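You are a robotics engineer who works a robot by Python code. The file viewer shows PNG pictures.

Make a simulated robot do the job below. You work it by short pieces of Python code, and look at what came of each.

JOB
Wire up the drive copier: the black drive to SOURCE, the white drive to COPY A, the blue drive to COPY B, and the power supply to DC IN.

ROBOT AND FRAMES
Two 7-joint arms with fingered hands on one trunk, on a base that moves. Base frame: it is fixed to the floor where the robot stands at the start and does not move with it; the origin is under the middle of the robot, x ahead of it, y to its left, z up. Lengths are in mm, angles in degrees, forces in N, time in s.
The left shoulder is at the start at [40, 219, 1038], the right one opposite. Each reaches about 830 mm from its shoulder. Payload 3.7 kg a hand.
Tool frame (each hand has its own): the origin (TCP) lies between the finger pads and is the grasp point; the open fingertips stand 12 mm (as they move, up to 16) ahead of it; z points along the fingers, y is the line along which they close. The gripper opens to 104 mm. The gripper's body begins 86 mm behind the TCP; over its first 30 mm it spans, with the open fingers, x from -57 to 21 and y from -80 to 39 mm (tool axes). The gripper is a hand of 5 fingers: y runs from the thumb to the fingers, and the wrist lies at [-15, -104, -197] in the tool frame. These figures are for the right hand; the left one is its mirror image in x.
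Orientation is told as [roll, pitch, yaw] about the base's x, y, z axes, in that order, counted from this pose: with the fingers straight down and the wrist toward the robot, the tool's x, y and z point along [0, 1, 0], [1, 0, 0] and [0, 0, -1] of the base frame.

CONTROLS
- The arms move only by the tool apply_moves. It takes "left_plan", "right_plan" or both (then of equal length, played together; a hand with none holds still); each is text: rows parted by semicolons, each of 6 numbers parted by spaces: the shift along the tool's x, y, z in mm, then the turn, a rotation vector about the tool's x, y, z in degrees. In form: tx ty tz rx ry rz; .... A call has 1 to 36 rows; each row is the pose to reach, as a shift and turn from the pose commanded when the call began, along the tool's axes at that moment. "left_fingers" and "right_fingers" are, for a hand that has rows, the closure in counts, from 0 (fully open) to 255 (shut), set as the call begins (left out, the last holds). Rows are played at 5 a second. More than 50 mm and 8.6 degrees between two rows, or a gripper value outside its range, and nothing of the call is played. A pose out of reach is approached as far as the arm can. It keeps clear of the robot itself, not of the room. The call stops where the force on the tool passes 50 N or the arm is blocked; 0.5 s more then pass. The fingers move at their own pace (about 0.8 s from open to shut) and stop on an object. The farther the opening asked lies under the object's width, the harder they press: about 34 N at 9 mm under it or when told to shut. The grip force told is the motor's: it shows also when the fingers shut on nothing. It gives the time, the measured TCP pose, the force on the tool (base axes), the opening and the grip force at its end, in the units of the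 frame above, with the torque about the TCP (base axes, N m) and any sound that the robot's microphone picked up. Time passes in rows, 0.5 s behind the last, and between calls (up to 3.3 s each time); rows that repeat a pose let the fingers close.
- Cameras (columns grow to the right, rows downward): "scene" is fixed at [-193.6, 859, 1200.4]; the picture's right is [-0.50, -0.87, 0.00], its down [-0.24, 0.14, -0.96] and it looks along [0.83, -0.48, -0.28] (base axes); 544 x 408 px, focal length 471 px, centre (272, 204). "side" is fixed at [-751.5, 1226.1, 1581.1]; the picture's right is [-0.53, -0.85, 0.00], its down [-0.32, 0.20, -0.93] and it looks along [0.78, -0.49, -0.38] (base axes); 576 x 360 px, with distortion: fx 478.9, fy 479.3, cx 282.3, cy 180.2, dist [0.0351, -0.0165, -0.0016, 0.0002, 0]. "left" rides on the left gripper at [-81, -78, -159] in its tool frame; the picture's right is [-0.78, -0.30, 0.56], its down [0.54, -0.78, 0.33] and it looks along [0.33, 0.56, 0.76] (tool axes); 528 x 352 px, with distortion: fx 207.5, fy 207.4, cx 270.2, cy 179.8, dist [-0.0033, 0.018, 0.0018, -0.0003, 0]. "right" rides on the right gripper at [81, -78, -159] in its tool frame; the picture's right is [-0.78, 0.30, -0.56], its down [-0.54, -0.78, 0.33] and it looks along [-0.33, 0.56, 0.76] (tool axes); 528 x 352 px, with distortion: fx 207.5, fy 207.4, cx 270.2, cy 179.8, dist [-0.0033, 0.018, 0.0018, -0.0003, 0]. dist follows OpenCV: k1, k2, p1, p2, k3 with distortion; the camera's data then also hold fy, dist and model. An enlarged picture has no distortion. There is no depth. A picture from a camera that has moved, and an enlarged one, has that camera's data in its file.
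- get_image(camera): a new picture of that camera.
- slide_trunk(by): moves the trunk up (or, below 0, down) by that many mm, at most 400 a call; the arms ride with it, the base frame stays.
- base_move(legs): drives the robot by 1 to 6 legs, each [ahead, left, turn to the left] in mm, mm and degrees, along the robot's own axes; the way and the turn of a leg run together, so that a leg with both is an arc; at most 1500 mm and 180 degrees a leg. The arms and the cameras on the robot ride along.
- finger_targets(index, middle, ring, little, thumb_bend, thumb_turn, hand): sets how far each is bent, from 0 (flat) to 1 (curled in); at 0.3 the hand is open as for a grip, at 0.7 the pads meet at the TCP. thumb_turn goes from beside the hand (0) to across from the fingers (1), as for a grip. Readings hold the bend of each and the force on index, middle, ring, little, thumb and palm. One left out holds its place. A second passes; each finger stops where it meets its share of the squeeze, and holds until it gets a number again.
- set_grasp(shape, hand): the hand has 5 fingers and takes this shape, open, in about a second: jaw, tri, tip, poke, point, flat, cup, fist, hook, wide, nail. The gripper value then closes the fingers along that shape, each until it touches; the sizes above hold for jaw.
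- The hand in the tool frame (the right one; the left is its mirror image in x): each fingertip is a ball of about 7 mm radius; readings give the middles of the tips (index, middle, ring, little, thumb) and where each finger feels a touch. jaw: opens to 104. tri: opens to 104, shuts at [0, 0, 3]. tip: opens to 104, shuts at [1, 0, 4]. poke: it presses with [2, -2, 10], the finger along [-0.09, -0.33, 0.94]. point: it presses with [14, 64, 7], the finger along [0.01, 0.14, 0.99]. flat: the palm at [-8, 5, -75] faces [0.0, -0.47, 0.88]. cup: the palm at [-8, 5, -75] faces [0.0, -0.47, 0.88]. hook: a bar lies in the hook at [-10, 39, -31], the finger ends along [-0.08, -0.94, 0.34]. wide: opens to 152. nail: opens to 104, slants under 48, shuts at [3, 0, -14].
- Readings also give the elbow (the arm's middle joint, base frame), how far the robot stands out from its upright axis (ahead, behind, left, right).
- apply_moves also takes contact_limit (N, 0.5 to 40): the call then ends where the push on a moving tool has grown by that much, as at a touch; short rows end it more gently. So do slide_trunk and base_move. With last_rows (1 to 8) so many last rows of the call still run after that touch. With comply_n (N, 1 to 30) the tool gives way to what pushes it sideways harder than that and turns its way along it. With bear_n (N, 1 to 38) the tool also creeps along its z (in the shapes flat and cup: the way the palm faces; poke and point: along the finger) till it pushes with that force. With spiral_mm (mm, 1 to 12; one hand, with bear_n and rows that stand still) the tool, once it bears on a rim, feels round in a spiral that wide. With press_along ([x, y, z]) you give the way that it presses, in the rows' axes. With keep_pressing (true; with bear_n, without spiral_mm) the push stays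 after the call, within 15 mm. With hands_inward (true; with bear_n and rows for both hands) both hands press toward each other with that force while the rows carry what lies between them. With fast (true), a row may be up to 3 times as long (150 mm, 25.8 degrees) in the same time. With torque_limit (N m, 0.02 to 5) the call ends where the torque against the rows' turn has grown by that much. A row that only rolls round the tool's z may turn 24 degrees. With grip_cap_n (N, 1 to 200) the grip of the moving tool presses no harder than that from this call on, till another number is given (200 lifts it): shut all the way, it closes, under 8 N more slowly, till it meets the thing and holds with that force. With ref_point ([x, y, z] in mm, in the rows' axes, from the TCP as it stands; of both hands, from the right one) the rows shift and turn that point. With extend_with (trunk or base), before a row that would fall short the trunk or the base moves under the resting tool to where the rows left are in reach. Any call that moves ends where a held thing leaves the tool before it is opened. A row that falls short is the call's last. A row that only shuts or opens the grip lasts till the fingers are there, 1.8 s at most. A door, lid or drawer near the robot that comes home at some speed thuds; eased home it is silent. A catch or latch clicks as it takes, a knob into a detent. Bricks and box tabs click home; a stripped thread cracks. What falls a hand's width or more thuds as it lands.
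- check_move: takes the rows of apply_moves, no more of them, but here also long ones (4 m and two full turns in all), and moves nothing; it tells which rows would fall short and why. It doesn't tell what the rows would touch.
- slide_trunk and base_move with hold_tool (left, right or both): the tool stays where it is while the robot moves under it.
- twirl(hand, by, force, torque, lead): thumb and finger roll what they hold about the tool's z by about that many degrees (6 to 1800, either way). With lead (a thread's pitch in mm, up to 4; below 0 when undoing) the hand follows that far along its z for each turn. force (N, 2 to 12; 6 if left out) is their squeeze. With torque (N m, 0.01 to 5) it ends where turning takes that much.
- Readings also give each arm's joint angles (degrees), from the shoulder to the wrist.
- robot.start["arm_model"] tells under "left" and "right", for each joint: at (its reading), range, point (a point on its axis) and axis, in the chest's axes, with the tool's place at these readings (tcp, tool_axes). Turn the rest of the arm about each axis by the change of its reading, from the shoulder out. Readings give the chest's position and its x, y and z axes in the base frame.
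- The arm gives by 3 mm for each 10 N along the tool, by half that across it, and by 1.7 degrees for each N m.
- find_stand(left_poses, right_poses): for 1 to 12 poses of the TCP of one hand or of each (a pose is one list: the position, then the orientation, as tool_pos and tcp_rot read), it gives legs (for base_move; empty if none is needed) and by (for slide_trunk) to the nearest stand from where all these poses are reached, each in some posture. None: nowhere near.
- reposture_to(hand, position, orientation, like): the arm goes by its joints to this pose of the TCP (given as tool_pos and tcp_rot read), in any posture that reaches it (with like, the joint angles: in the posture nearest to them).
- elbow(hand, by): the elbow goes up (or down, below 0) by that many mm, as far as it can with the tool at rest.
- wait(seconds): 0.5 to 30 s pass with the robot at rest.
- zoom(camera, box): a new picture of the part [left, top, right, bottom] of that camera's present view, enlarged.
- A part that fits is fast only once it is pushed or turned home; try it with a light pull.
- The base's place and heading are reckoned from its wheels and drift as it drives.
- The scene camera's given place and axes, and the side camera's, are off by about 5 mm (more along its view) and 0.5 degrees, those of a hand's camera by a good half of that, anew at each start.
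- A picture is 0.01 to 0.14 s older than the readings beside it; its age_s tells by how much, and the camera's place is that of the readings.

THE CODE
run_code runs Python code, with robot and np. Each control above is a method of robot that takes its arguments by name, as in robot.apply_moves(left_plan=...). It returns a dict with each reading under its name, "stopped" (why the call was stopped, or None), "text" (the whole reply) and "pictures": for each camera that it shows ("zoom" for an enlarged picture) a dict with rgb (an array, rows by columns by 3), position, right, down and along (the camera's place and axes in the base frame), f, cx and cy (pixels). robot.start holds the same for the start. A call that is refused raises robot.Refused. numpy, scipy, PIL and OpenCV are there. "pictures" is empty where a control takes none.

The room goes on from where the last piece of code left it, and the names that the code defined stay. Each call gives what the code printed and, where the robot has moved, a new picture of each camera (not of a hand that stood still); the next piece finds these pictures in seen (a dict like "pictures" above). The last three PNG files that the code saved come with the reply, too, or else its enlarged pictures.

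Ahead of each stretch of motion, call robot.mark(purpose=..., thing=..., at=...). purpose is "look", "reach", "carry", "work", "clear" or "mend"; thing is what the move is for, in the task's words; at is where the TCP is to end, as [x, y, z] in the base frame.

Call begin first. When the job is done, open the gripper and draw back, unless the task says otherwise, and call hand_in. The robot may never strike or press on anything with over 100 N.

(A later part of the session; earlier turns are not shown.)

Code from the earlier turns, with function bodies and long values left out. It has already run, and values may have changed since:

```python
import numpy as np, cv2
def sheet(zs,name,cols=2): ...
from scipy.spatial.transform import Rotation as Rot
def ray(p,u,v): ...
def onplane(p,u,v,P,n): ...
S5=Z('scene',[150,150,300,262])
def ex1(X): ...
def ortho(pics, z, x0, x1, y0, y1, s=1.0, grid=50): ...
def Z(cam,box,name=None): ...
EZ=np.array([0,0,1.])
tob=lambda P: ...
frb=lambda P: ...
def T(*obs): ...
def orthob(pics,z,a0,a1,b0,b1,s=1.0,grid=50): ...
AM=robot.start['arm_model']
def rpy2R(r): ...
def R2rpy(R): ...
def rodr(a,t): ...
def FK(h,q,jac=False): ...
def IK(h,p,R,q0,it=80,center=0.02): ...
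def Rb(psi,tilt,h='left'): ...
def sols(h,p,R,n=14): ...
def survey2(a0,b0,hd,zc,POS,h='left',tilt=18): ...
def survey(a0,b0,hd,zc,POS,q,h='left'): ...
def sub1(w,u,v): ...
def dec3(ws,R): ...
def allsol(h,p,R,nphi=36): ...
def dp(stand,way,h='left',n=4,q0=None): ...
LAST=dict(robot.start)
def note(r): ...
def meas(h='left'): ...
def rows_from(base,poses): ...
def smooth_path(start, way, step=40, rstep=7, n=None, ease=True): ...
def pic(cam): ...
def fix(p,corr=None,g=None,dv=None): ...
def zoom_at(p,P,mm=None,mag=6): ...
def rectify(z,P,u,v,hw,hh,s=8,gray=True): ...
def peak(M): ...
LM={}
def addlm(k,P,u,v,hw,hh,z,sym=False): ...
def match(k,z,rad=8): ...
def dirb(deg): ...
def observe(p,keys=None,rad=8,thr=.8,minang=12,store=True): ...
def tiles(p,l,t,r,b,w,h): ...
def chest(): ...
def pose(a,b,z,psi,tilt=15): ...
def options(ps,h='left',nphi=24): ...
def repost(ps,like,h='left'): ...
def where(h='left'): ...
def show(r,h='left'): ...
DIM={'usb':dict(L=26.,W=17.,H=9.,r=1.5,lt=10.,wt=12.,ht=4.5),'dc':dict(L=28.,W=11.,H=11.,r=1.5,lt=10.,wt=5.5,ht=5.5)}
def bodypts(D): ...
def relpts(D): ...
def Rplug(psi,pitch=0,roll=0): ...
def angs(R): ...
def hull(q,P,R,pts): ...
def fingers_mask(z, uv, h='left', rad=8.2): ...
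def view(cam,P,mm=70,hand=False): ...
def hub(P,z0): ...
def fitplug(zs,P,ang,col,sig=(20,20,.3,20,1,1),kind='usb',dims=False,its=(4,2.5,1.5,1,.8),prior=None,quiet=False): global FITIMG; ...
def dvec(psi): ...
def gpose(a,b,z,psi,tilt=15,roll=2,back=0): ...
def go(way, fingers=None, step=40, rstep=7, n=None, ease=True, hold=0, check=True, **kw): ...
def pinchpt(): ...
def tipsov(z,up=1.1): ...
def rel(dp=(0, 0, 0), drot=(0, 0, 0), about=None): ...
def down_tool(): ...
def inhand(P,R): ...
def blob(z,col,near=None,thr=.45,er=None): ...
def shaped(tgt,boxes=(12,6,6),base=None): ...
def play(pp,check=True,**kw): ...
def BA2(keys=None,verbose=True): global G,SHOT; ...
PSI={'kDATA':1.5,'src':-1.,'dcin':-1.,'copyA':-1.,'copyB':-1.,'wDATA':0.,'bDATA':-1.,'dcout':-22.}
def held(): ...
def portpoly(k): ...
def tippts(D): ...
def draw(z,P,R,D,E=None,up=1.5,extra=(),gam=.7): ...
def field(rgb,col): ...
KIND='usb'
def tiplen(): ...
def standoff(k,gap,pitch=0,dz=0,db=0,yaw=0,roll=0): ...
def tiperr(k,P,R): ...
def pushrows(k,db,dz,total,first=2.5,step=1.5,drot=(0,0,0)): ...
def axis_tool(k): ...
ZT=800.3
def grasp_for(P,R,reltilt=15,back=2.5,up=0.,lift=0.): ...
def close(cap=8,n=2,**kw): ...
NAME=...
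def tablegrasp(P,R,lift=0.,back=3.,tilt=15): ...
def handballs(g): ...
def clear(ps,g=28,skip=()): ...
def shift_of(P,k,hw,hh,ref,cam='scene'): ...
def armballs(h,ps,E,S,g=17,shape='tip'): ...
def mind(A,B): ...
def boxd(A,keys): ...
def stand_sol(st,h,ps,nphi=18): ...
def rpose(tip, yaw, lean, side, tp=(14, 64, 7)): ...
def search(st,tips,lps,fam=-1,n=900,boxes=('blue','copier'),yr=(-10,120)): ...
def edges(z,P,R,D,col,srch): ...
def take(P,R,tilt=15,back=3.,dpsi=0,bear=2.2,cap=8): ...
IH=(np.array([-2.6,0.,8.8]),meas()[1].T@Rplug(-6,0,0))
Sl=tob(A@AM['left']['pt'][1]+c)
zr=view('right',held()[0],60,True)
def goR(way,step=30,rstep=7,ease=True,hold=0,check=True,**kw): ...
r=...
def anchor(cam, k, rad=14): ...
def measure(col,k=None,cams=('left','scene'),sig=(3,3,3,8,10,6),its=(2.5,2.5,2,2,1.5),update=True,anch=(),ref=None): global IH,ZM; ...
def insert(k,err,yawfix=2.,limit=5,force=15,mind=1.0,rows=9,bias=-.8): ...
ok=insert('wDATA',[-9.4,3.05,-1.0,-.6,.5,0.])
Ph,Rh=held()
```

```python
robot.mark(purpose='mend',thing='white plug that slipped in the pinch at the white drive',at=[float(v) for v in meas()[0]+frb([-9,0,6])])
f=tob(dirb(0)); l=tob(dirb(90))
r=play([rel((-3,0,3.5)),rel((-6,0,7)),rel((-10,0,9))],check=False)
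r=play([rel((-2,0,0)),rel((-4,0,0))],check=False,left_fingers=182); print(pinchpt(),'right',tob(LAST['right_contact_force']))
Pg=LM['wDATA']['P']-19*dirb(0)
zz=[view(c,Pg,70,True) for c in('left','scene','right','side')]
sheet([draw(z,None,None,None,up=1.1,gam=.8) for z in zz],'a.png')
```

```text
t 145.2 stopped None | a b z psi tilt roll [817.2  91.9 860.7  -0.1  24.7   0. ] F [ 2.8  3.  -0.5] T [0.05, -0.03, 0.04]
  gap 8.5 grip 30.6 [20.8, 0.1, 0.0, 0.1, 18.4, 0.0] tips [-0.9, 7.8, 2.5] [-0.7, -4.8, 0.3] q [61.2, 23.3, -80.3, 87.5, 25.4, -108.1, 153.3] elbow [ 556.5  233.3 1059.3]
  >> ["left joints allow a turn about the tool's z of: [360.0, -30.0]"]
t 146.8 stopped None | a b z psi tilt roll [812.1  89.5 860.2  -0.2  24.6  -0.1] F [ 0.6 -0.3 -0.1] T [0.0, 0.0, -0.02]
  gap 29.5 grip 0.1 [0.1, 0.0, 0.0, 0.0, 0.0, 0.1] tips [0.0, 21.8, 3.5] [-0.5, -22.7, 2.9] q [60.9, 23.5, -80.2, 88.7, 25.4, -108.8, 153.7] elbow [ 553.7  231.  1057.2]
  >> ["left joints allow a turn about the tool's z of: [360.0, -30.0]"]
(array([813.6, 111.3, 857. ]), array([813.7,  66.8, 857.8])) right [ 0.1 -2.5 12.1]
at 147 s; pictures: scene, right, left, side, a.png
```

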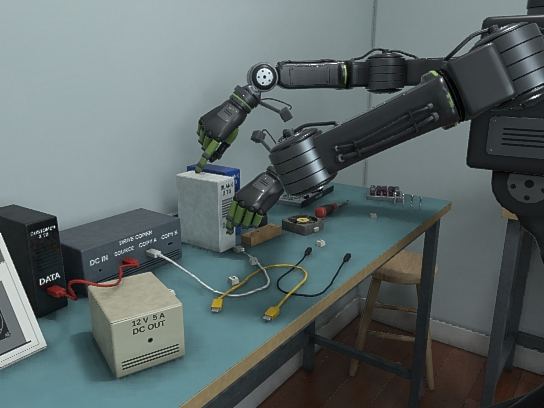

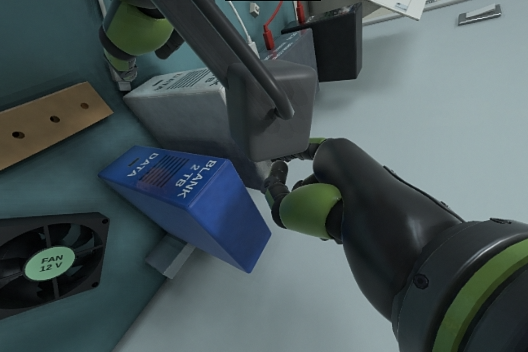

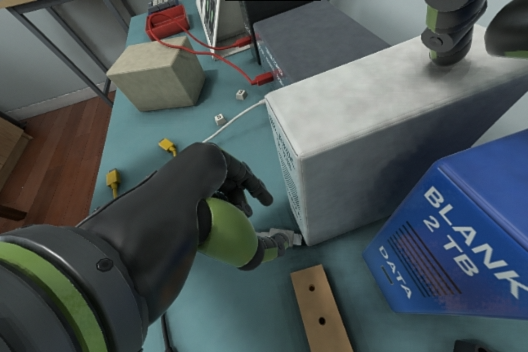

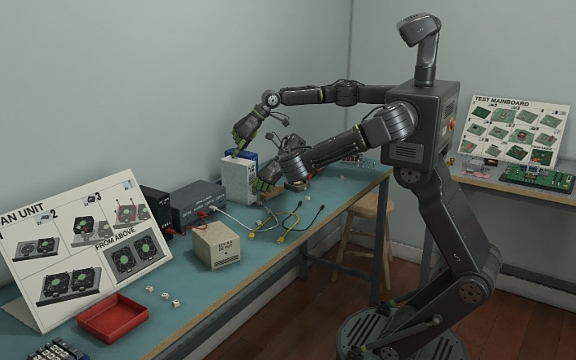

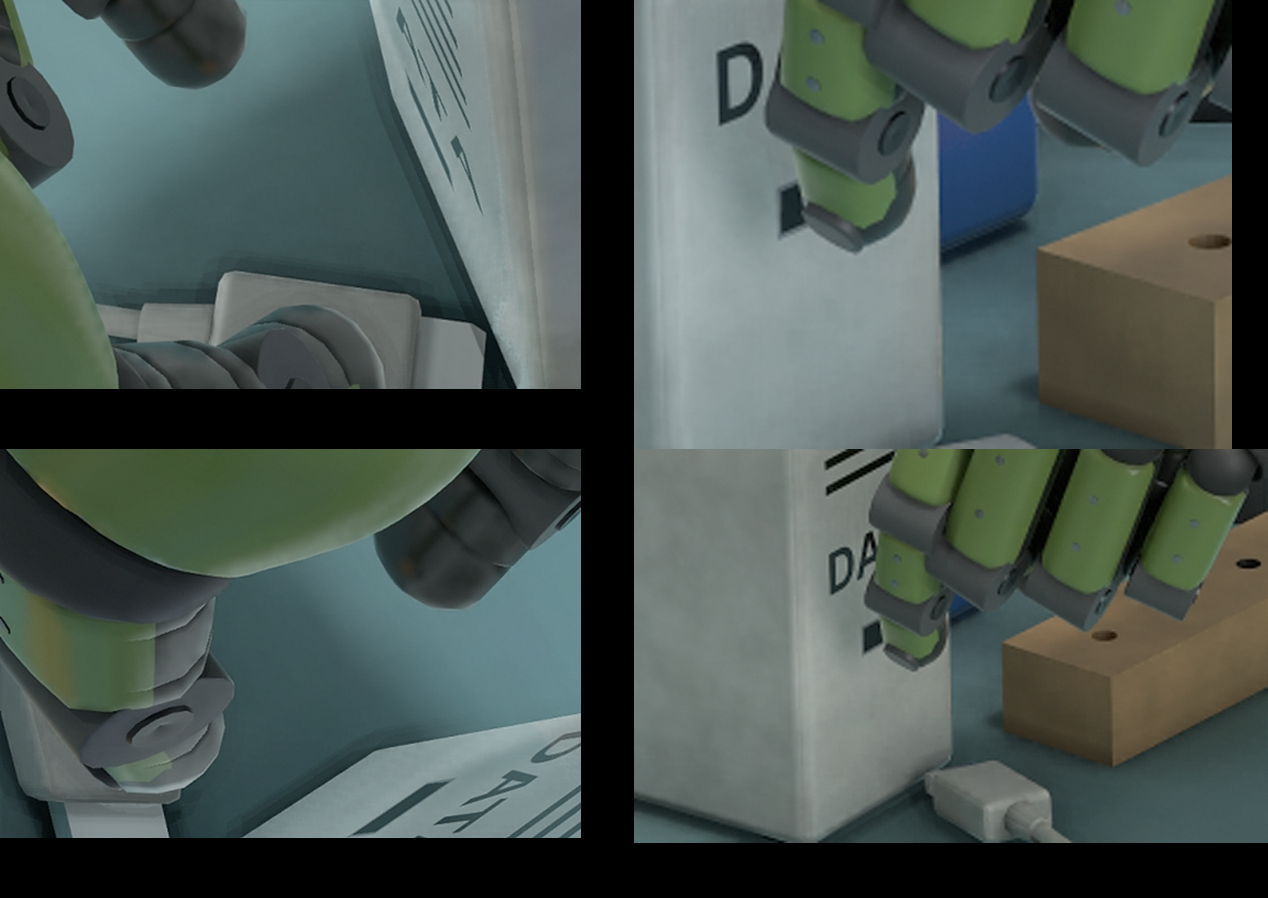

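```python
Pg=frb([812,88,ZT+4.65])
zz=[view('left',Pg,70,True),view('scene',Pg,70),view('side',Pg,70)]; zz[2]['sg']=1.
P,R,D=fitplug(zz,Pg,[-30,0,0],'white',sig=(10,10,1,20,3,3),its=(6,5,4,3,2,1.5)); W2=(P,R)
print({c:observe(pic(c),['key2','key6','h1'],rad=8,store=False) for c in('scene','side')})
sheet(FITIMG+[view('scene',frb([750,130,810]),200)],'a.png')
```

```text
plug [812.08, 88.1, 806.51, -26.59, -6.46, -1.63] sd [0.11, 0.25, 0.65, 0.39, 0.35, 0.78] n [54, 112, 118] off [-0.2, -0.7, -0.2, -0.6]
{'scene': {'key2': (0.34, np.float64(8.0), np.float64(4.4)), 'key6': (0.91, np.float64(-0.0), np.float64(0.1)), 'h1': (0.91, np.float64(-0.3), np.float64(0.3))}, 'side': {'key2': (0.35, np.float64(7.7), np.float64(4.9)), 'key6': (0.95, np.float64(0.1), np.float64(-0.0)), 'h1': (0.9, np.float64(-0.1), np.float64(0.3))}}
at 147 s; pictures: a.png
```

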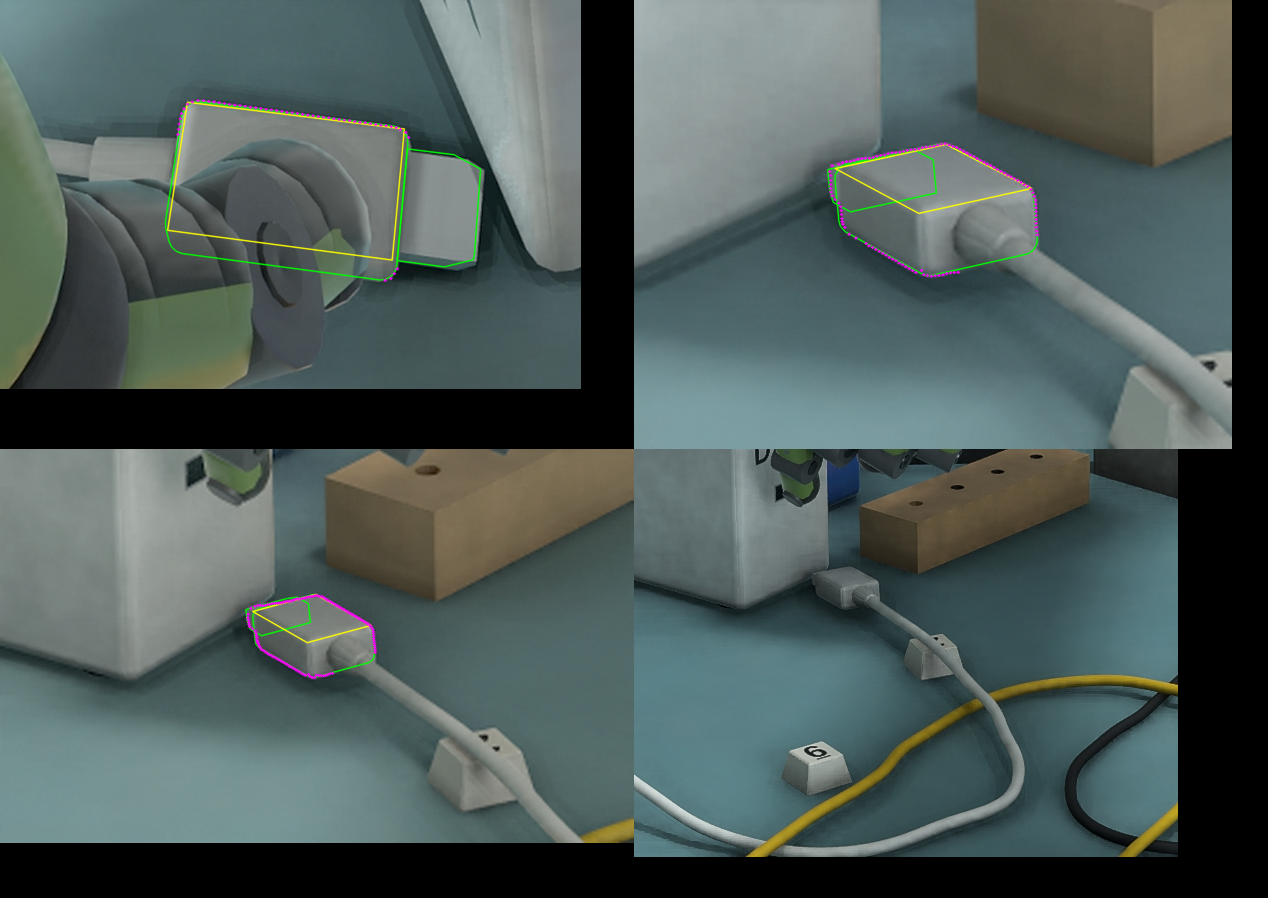

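```python
c,A=chest(); Sr=tob(A@AM['right']['pt'][1]+c)
RBalls=armballs('right',meas('right'),tob(LAST['right_elbow']),Sr,40,'point')
def lr(ps): return round(float(mind(armballs('left',ps,tob(LAST['left_elbow']),Sl),RBalls)),1)
g=tablegrasp(P,R,tilt=12,back=5); print(clear(g,30),lr(g),'now',lr(meas()),'at port',lr(gpose(822,94.2,847.5,2,18.5,0)))
way=[pose(806,91,852,-14,18),tablegrasp(P,R,lift=15,tilt=12,back=5)]
pp=smooth_path(meas(),way,14,5); print([(min(list(clear(q,30).values())+[15]),lr(q)) for q in pp])
robot.mark(purpose='mend',thing='pick the dropped white plug up again',at=[float(v) for v in g[0]])
r=play(pp); print(pinchpt(),'right',tob(LAST['right_contact_force']))
zz=[view('left',P,60,True)]
P,R,D=fitplug(zz,P,angs(R),'white',sig=(10,10,.3,10,.5,.5)); W2=(P,R); sheet(FITIMG,'a.png')
```

```text
{'index-white': 5.8} 64.9 now 21.8 at port 11.0
[(15, 22.2), (15, 24.0), (15, 27.6), (15, 31.8), (11.5, 39.4), (7.8, 47.5), (5.8, 51.7)]
t 148.7 stopped None | a b z psi tilt roll [806.7  93.1 826.9 -26.7  11.9   0.1] F [0.2 0.4 0. ] T [-0.01, 0.0, -0.05]
  gap 29.5 grip 0.1 [0.0, 0.1, 0.1, 0.0, 0.1, 0.0] tips [0.0, 21.8, 3.5] [-0.5, -22.7, 2.9] q [62.7, 29.6, -85.9, 90.6, 29.3, -93.7, 128.7] elbow [ 543.6  260.8 1071.7]
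  >> ["left joints allow a turn about the tool's z of: [230.0, -70.0]"]
(array([817.1, 112.3, 823.5]), array([797.4,  72.4, 824.1])) right [ 0.8 -1.7 12. ]
plug [812.76, 88.2, 806.62, -27.66, -6.39, -1.66] sd [0.1, 0.15, 0.29, 0.27, 0.49, 0.5] n [81] off []
at 149 s; pictures: scene, right, left, side, a.png
```

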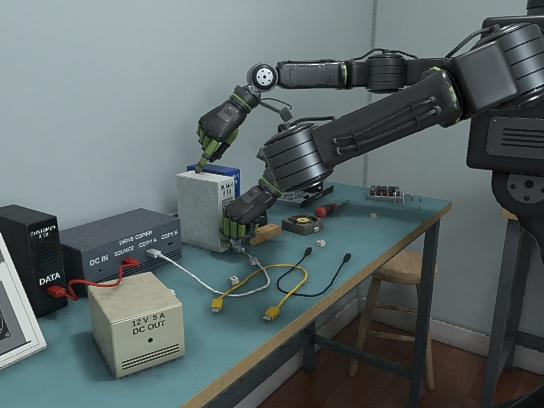

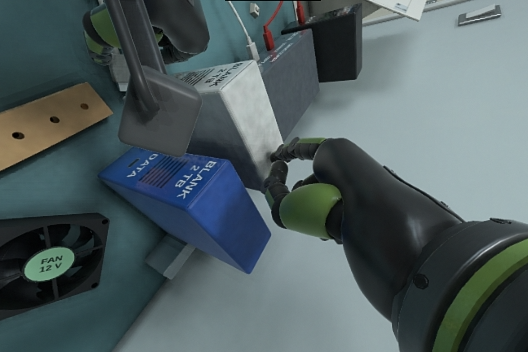

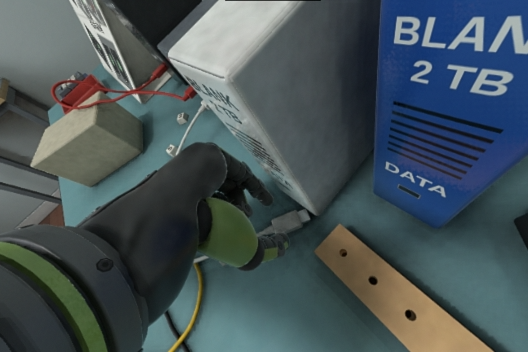

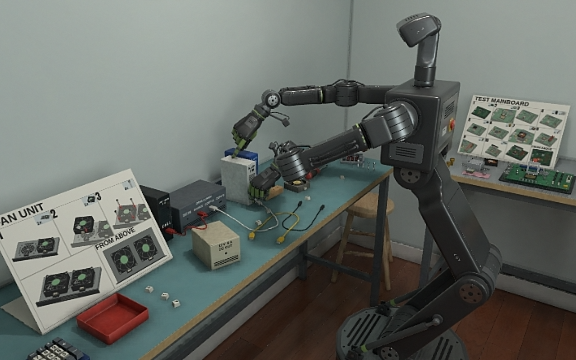

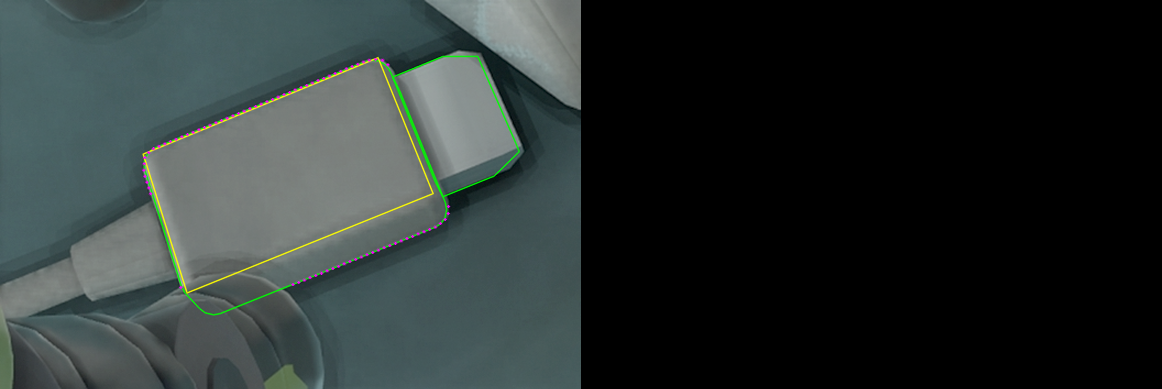

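```python
r=take(P,R,tilt=12,back=5,bear=2.5,cap=8)
t=np.array(LAST['left_fingertips']); IH=inhand(*W2); IH=(np.array([IH[0][0],(t[0,1]+t[4,1])/2+1,IH[0][2]]),IH[1])
P,R=measure('white',cams=('left','scene'),sig=(3,3,1,8,4,3),its=(3.5,2.5,2,1.5))
```

```text
t 150.5 stopped stopped in row 6 (left hand): the force on the tool changed by as much as was asked; the commanded pose now lies on the row's line, as far along as the tool got | a b z psi tilt roll [809.2  91.2 813.6 -27.6  12.    0.4] F [0.2 0.5 0.5] T [0.0, 0.0, 0.03]
  gap 29.4 grip 0.0 [0.0, 0.1, 0.1, 0.0, 0.3, 0.0] tips [0.0, 21.8, 3.5] [-0.5, -22.7, 2.9] q [61.4, 29.1, -86.4, 89.0, 27.5, -91.6, 128.5] elbow [ 547.   257.2 1064.5]
  >> ["left joints allow a turn about the tool's z of: [220.0, -70.0]", "stopped in row 6 (left hand): the force on the tool changed by as much as was asked; the commanded pose now lies on the row's line, as far along as the tool got"]
(array([820. , 110.2, 810.3]), array([799.7,  70.6, 810.7]))
t 151.2 stopped None | a b z psi tilt roll [808.9  90.8 813.3 -27.6  12.1   0.4] F [-0.8  0.7  4. ] T [-0.06, 0.07, 0.0]
  gap 29.4 grip 0.0 [0.1, 0.0, 0.0, 0.1, 3.1, 0.0] tips [0.0, 21.8, 3.5] [-0.5, -21.9, 2.9] q [61.3, 29.1, -86.4, 89.0, 27.4, -91.5, 128.6] elbow [ 547.   257.2 1064.5]
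  >> ["left joints allow a turn about the tool's z of: [220.0, -70.0]"]
(array([819.7, 109.8, 810. ]), array([799.8,  70.9, 810.4]))
t 153.4 stopped None | a b z psi tilt roll [807.9  91.8 811.3 -27.6  12.1   0.4] F [ 0.3 -1.3  3.7] T [-0.04, -0.0, 0.01]
  gap 14.3 grip 7.7 [7.2, 0.0, 0.1, 0.0, 9.6, 0.0] tips [-1.2, 13.4, 4.0] [-0.3, -13.9, 2.4] q [61.3, 29.1, -86.4, 89.0, 27.4, -91.5, 128.5] elbow [ 542.9  258.8 1065.1]
  >> ["left joints allow a turn about the tool's z of: [220.0, -70.0]"]
(array([815.9, 102.8, 807.7]), array([802.2,  79.1, 808.9])) ['left_touch: [[-0.1, 9.3, 3.9], -, -, -, [1.4, -10.6, 4.5]]']
plug [813.32, 90.74, 806.69, -29.06, -7.41, -1.25] sd [0.09, 0.18, 0.33, 0.35, 0.58, 1.27] n [48, 52] off [-0.5, -0.1]
inhand [-4.2  1.5  5.6] was [-4.8  0.8  5.8] turned [-1.4 -1.   0.4]
at 153 s; pictures: scene, left, side, a.png
```

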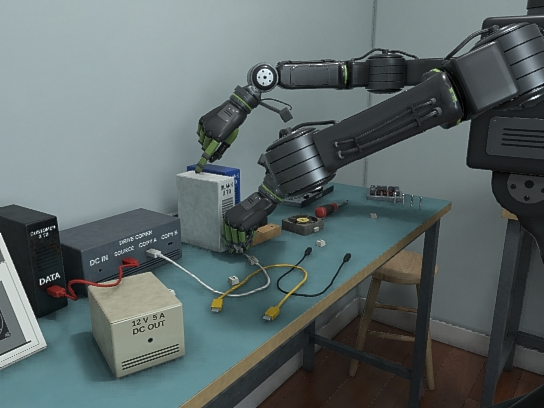

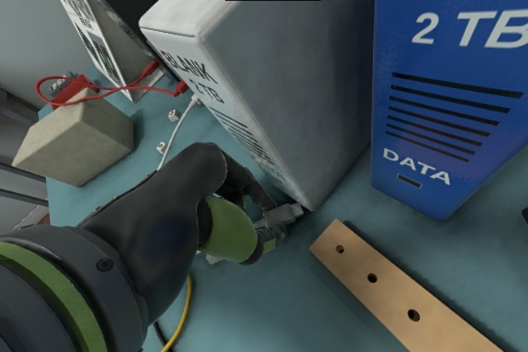

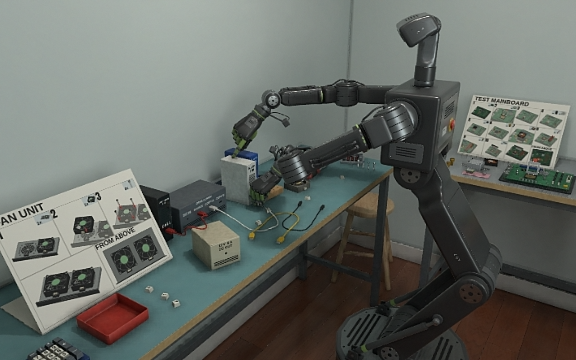

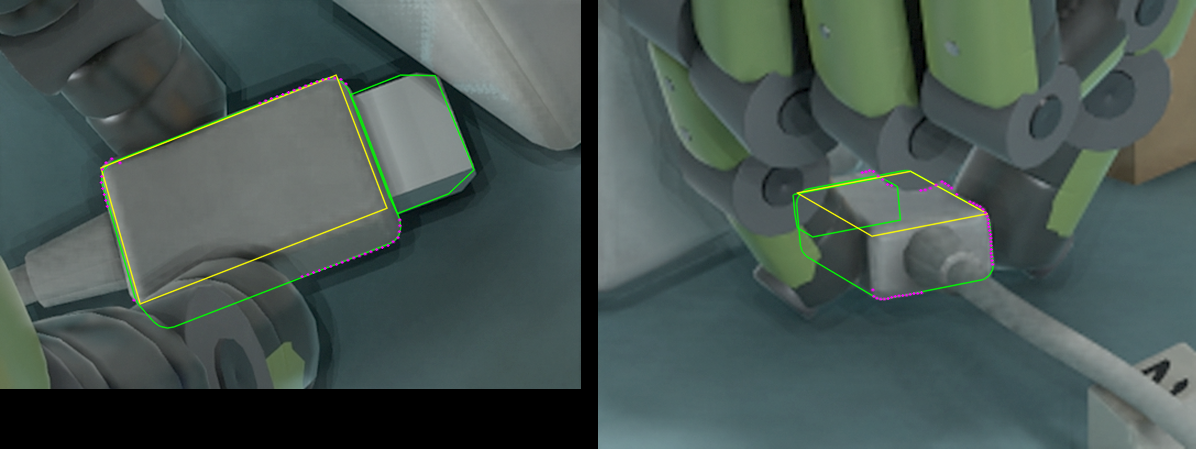

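```python
so=standoff('wDATA',9)
pp=[rel((-.5,0,1)),rel((-2,.5,5))]
pp+=smooth_path(pp[-1],[pose(801,94,832,-18,15),so],step=9,rstep=4.5)
print([(min(list(clear(q,17).values())+[15]),lr(q)) for q in pp])
robot.mark(purpose='carry',thing='white lead, second plug to the white drive',at=[float(v) for v in so[0]])
r=play(pp,left_fingers=255,grip_cap_n=22); print('right',tob(LAST['right_contact_force']))
P,R=measure('white','wDATA',cams=('left','scene','right'),anch=('left','scene','right'),sig=(3,3,3,5,3,3))
```

```text
[(6.8, 64.4), (8.3, 61.2), (10.4, 58.6), (14.7, 53.6), (15, 47.4), (15, 41.8), (15, 36.9), (15, 31.7), (15, 27.3), (15, 25.4)]
t 155.9 stopped None | a b z psi tilt roll [799.3  93.  849.8   1.2  19.4   1.6] F [-0.3  0.7 -0.5] T [0.0, -0.02, 0.0]
  gap 12.2 grip 21.7 [20.0, 0.0, 0.1, 0.0, 20.0, 0.0] tips [-1.2, 13.4, 4.0] [-0.5, -13.1, 2.2] q [60.1, 21.9, -79.4, 85.9, 27.3, -111.9, 151.3] elbow [ 556.1  223.1 1054.1]
  >> ["left joints allow a turn about the tool's z of: [360.0, -30.0]"]
right [ 1.5 -0.4 12.4]
left port match 0.92 [  5.3 -10.1] shift [-0.5  0.5  0.2]
scene port match 0.98 [-0.3  0.2] shift [-0.1 -0.2  0.3]
right port match 0.96 [0.3 0.1] shift [-0.   0.3  0.2]
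plug [806.43, 93.84, 845.17, -2.76, 2.1, 4.43] sd [0.16, 0.21, 0.28, 0.45, 0.74, 1.89] n [38, 32, 36] off [-0.1, 0.0, -0.1, 0.1]
inhand [-5.7  0.1  7.1] was [-4.2  1.5  5.6] turned [-2.5  2.2  4.3]
tip vs port (ahead,left,up,yaw,pitch,roll) [-7.15, -1.46, 0.74, -2.76, 2.1, 4.43]
at 156 s; pictures: scene, left, side, a.png
```

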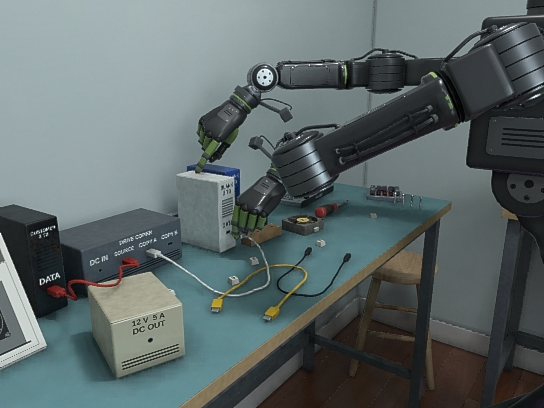

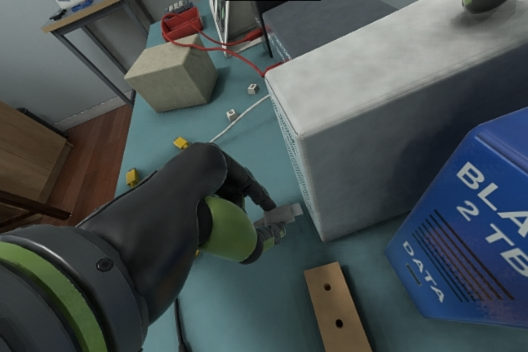

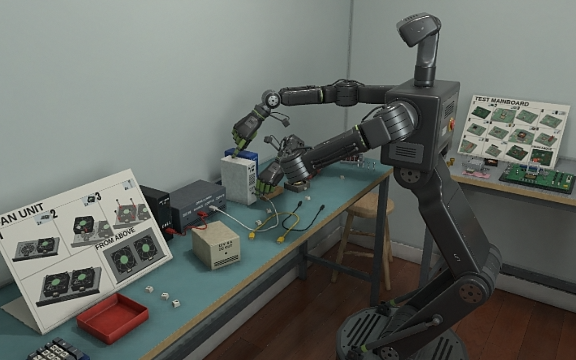

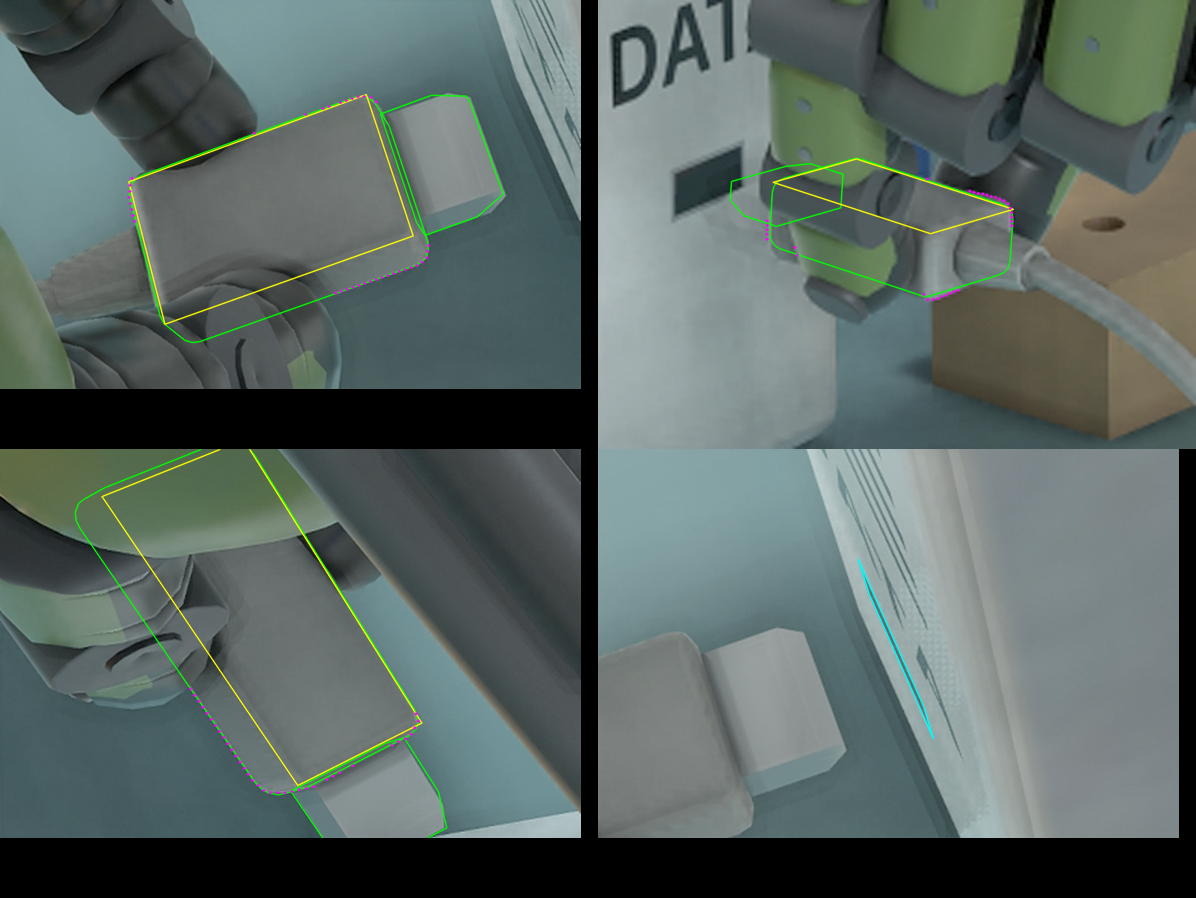

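```python
ok=insert('wDATA',[-7.15,-1.3,.55,-2.6,1.7,0.],yawfix=1.5,force=14); print(ok,'right',tob(LAST['right_contact_force']))
Ph,Rh=held(); sheet([draw(view(c,Ph,60),None,None,None,up=1.1,gam=.7) for c in('left','scene')],'a.png')
```

```text
t 158.4 stopped stopped in row 10 (left hand): the force on the tool changed by as much as was asked; the commanded pose now lies on the row's line, as far along as the tool got | a b z psi tilt roll [809.5  92.1 849.5   5.7  17.8   1.8] F [-1.1  0.5  0.4] T [-0.01, -0.06, 0.03]
  gap 12.2 grip 22.2 [20.6, 0.1, 0.0, 0.0, 19.7, 0.0] tips [-1.2, 13.4, 4.0] [1.3, -12.6, 2.2] q [60.7, 18.4, -77.7, 78.8, 28.3, -112.9, 151.0] elbow [ 562.   204.5 1054.1]
  >> ["left joints allow a turn about the tool's z of: [160.0, -30.0]", "stopped in row 10 (left hand): the force on the tool changed by as much as was asked; the commanded pose now lies on the row's line, as far along as the tool got"]
by travel: depth 2.9 left 0.2 up -0.6
t 160.7 stopped None | a b z psi tilt roll [816.5  92.3 847.5   5.9  17.6   1.9] F [-9.   2.5  1. ] T [0.03, 0.03, 0.09]
  gap 11.3 grip 29.7 [28.6, 0.0, 0.0, 0.0, 26.6, 0.0] tips [-1.2, 13.4, 4.0] [0.1, -12.0, 1.7] q [61.2, 17.2, -77.6, 76.0, 28.2, -111.9, 149.9] elbow [ 566.6  201.6 1057.4]
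  >> ["left joints allow a turn about the tool's z of: [160.0, -30.0]", 'heard: snap']
depth by travel 10.0
True right [ 1.6 -0.7 10.8]
at 161 s; pictures: scene, right, left, side, a.png
```

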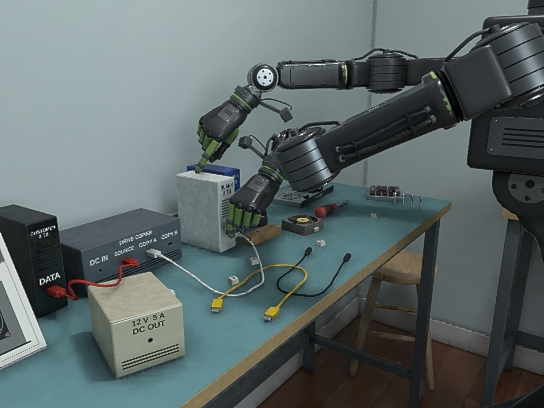

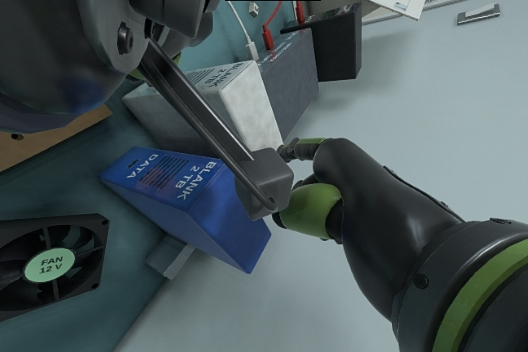

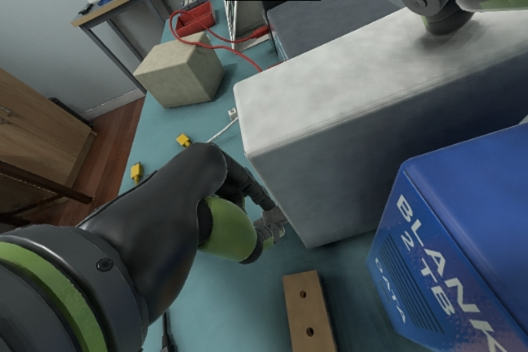

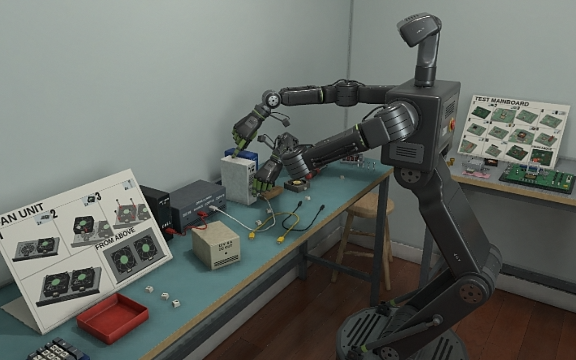

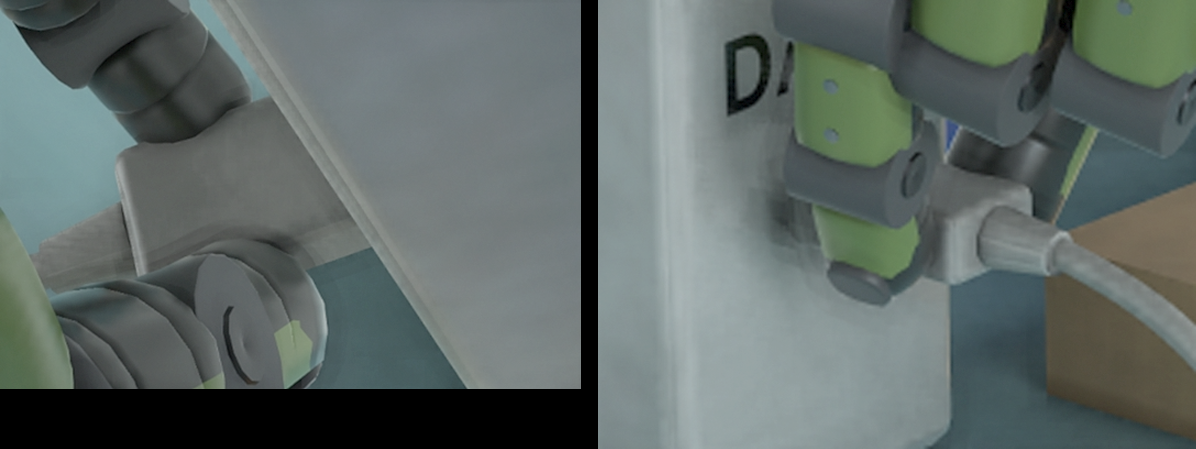

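```python
robot.mark(purpose='clear',thing='white plug and white drive',at=[float(v) for v in frb([700,160,1000])])
pl=[rel((-4,0,0)),rel((-7,0,0)),rel((-10,0,2))]
pl+=smooth_path(pl[-1],[rel((-26,2,20)),pose(750,115,915,0,15),pose(700,190,1010,-5,12)],step=22,n=13)
pr0=meas('right'); up=lambda d:(pr0[0]+frb(d),pr0[1])
pr=[up((0,0,3)),up((0,0,9)),up((0,-3,20))]
RPARK=rpose((690,-400,1160),55,25,0)
pr+=smooth_path(pr[-1],[up((-12,-50,65)),RPARK],n=13)
def steps(b,pp): 
    q=[b]+pp; return max(np.linalg.norm(q[i+1][0]-q[i][0]) for i in range(len(pp))),max(np.degrees(Rot.from_matrix(q[i][1].T@q[i+1][1]).magnitude()) for i in range(len(pp)))
print(steps(meas(),pl),steps(pr0,pr))
print([round(float(mind(armballs('left',a,tob(LAST['left_elbow']),Sl),armballs('right',b,tob(LAST['right_elbow']),Sr,40,'point'))),0) for a,b in zip(pl,pr)][:9])
lp,rp=rows_from(meas(),pl),rows_from(pr0,pr)
print(robot.check_move(left_plan=lp,right_plan=rp)['text'])
```

```text
(np.float64(21.03756574306652), np.float64(2.048614011603373)) (np.float64(61.60766953195379), np.float64(4.485428743233158))
[9.0, 16.0, 26.0, 38.0, 37.0, 33.0, 53.0, 87.0, 127.0]
every row is in reach
left fingertips at the last pose, as now bent (base frame): [[565.0, 469.0, 1007.0], [548.0, 448.0, 1066.0], [533.0, 440.0, 1069.0], [521.0, 434.0, 1072.0], [571.0, 444.0, 1009.0]]
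right fingertips at the last pose, as now bent (base frame): [[790.0, -88.0, 1171.0], [778.0, -167.0, 1216.0], [790.0, -175.0, 1227.0], [799.0, -178.0, 1235.0], [771.0, -121.0, 1188.0]]
at 161 s; pictures: scene, side
```

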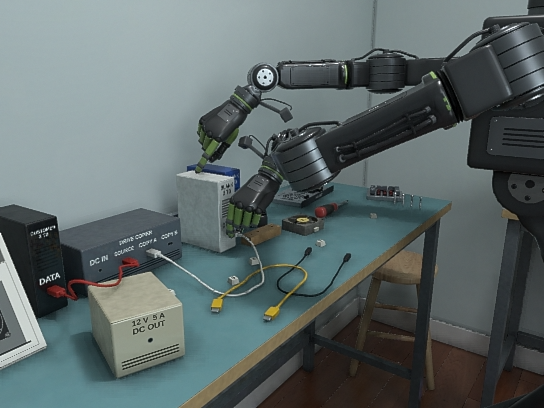

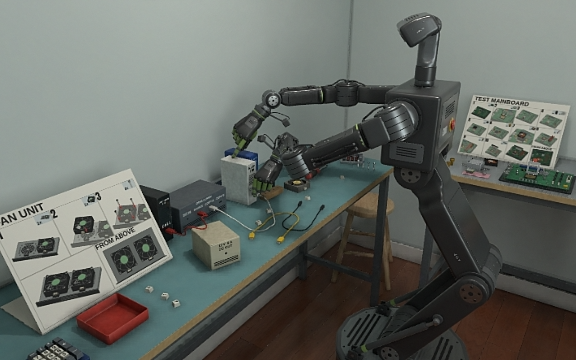

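```python
pl=pl[:3]+smooth_path(pl[2],[rel((-26,2,20)),pose(750,115,915,0,15),pose(690,220,1030,-5,12)],n=17)
pr=pr[:3]+smooth_path(pr[2],[up((-12,-50,65)),RPARK],n=17)
print(steps(meas(),pl),steps(pr0,pr))
print([round(float(mind(armballs('left',a,tob(LAST['left_elbow']),Sl),armballs('right',b,tob(LAST['right_elbow']),Sr,40,'point'))),0) for a,b in zip(pl,pr)][:12])
r=note(robot.apply_moves(left_plan=rows_from(meas(),pl),right_plan=rows_from(pr0,pr),left_fingers=184)); show(r); print(tob(r['right_tool_pos']),r['right_joint angles'])
sheet([view('scene',LM['wDATA']['P']-12*dirb(0),90),view('scene',frb([700,200,810]),330)],'a.png')
```

```text
(np.float64(18.45097824865352), np.float64(1.7449836800640732)) (np.float64(46.080926903935875), np.float64(3.286116245042491))
[9.0, 16.0, 26.0, 34.0, 40.0, 32.0, 37.0, 55.0, 81.0, 110.0, 142.0, 177.0]
t 165.9 stopped None | a b z psi tilt roll [ 694.3  219.5 1031.1   -5.3   12.2   -0.1] F [-0.6 -0.2 -0.4] T [-0.02, 0.03, 0.02]
  gap 31.2 grip 0.0 [0.0, 0.0, 0.1, 0.1, 0.0, 0.0] tips [-0.1, 21.9, 3.8] [-0.2, -22.6, 3.2] q [104.2, 56.0, -103.0, 122.6, 66.3, -110.1, 147.7] elbow [ 476.8  372.  1249.6]
  >> ["left joints allow a turn about the tool's z of: [300.0, -30.0]", "right joints allow a turn about the tool's z of: [60.0, -170.0]"]
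[ 666.4 -457.  1163.6] [110.2, 100.1, -81.3, 120.9, 112.0, -63.4, -37.2]
at 166 s; pictures: scene, right, left, side, a.png
```

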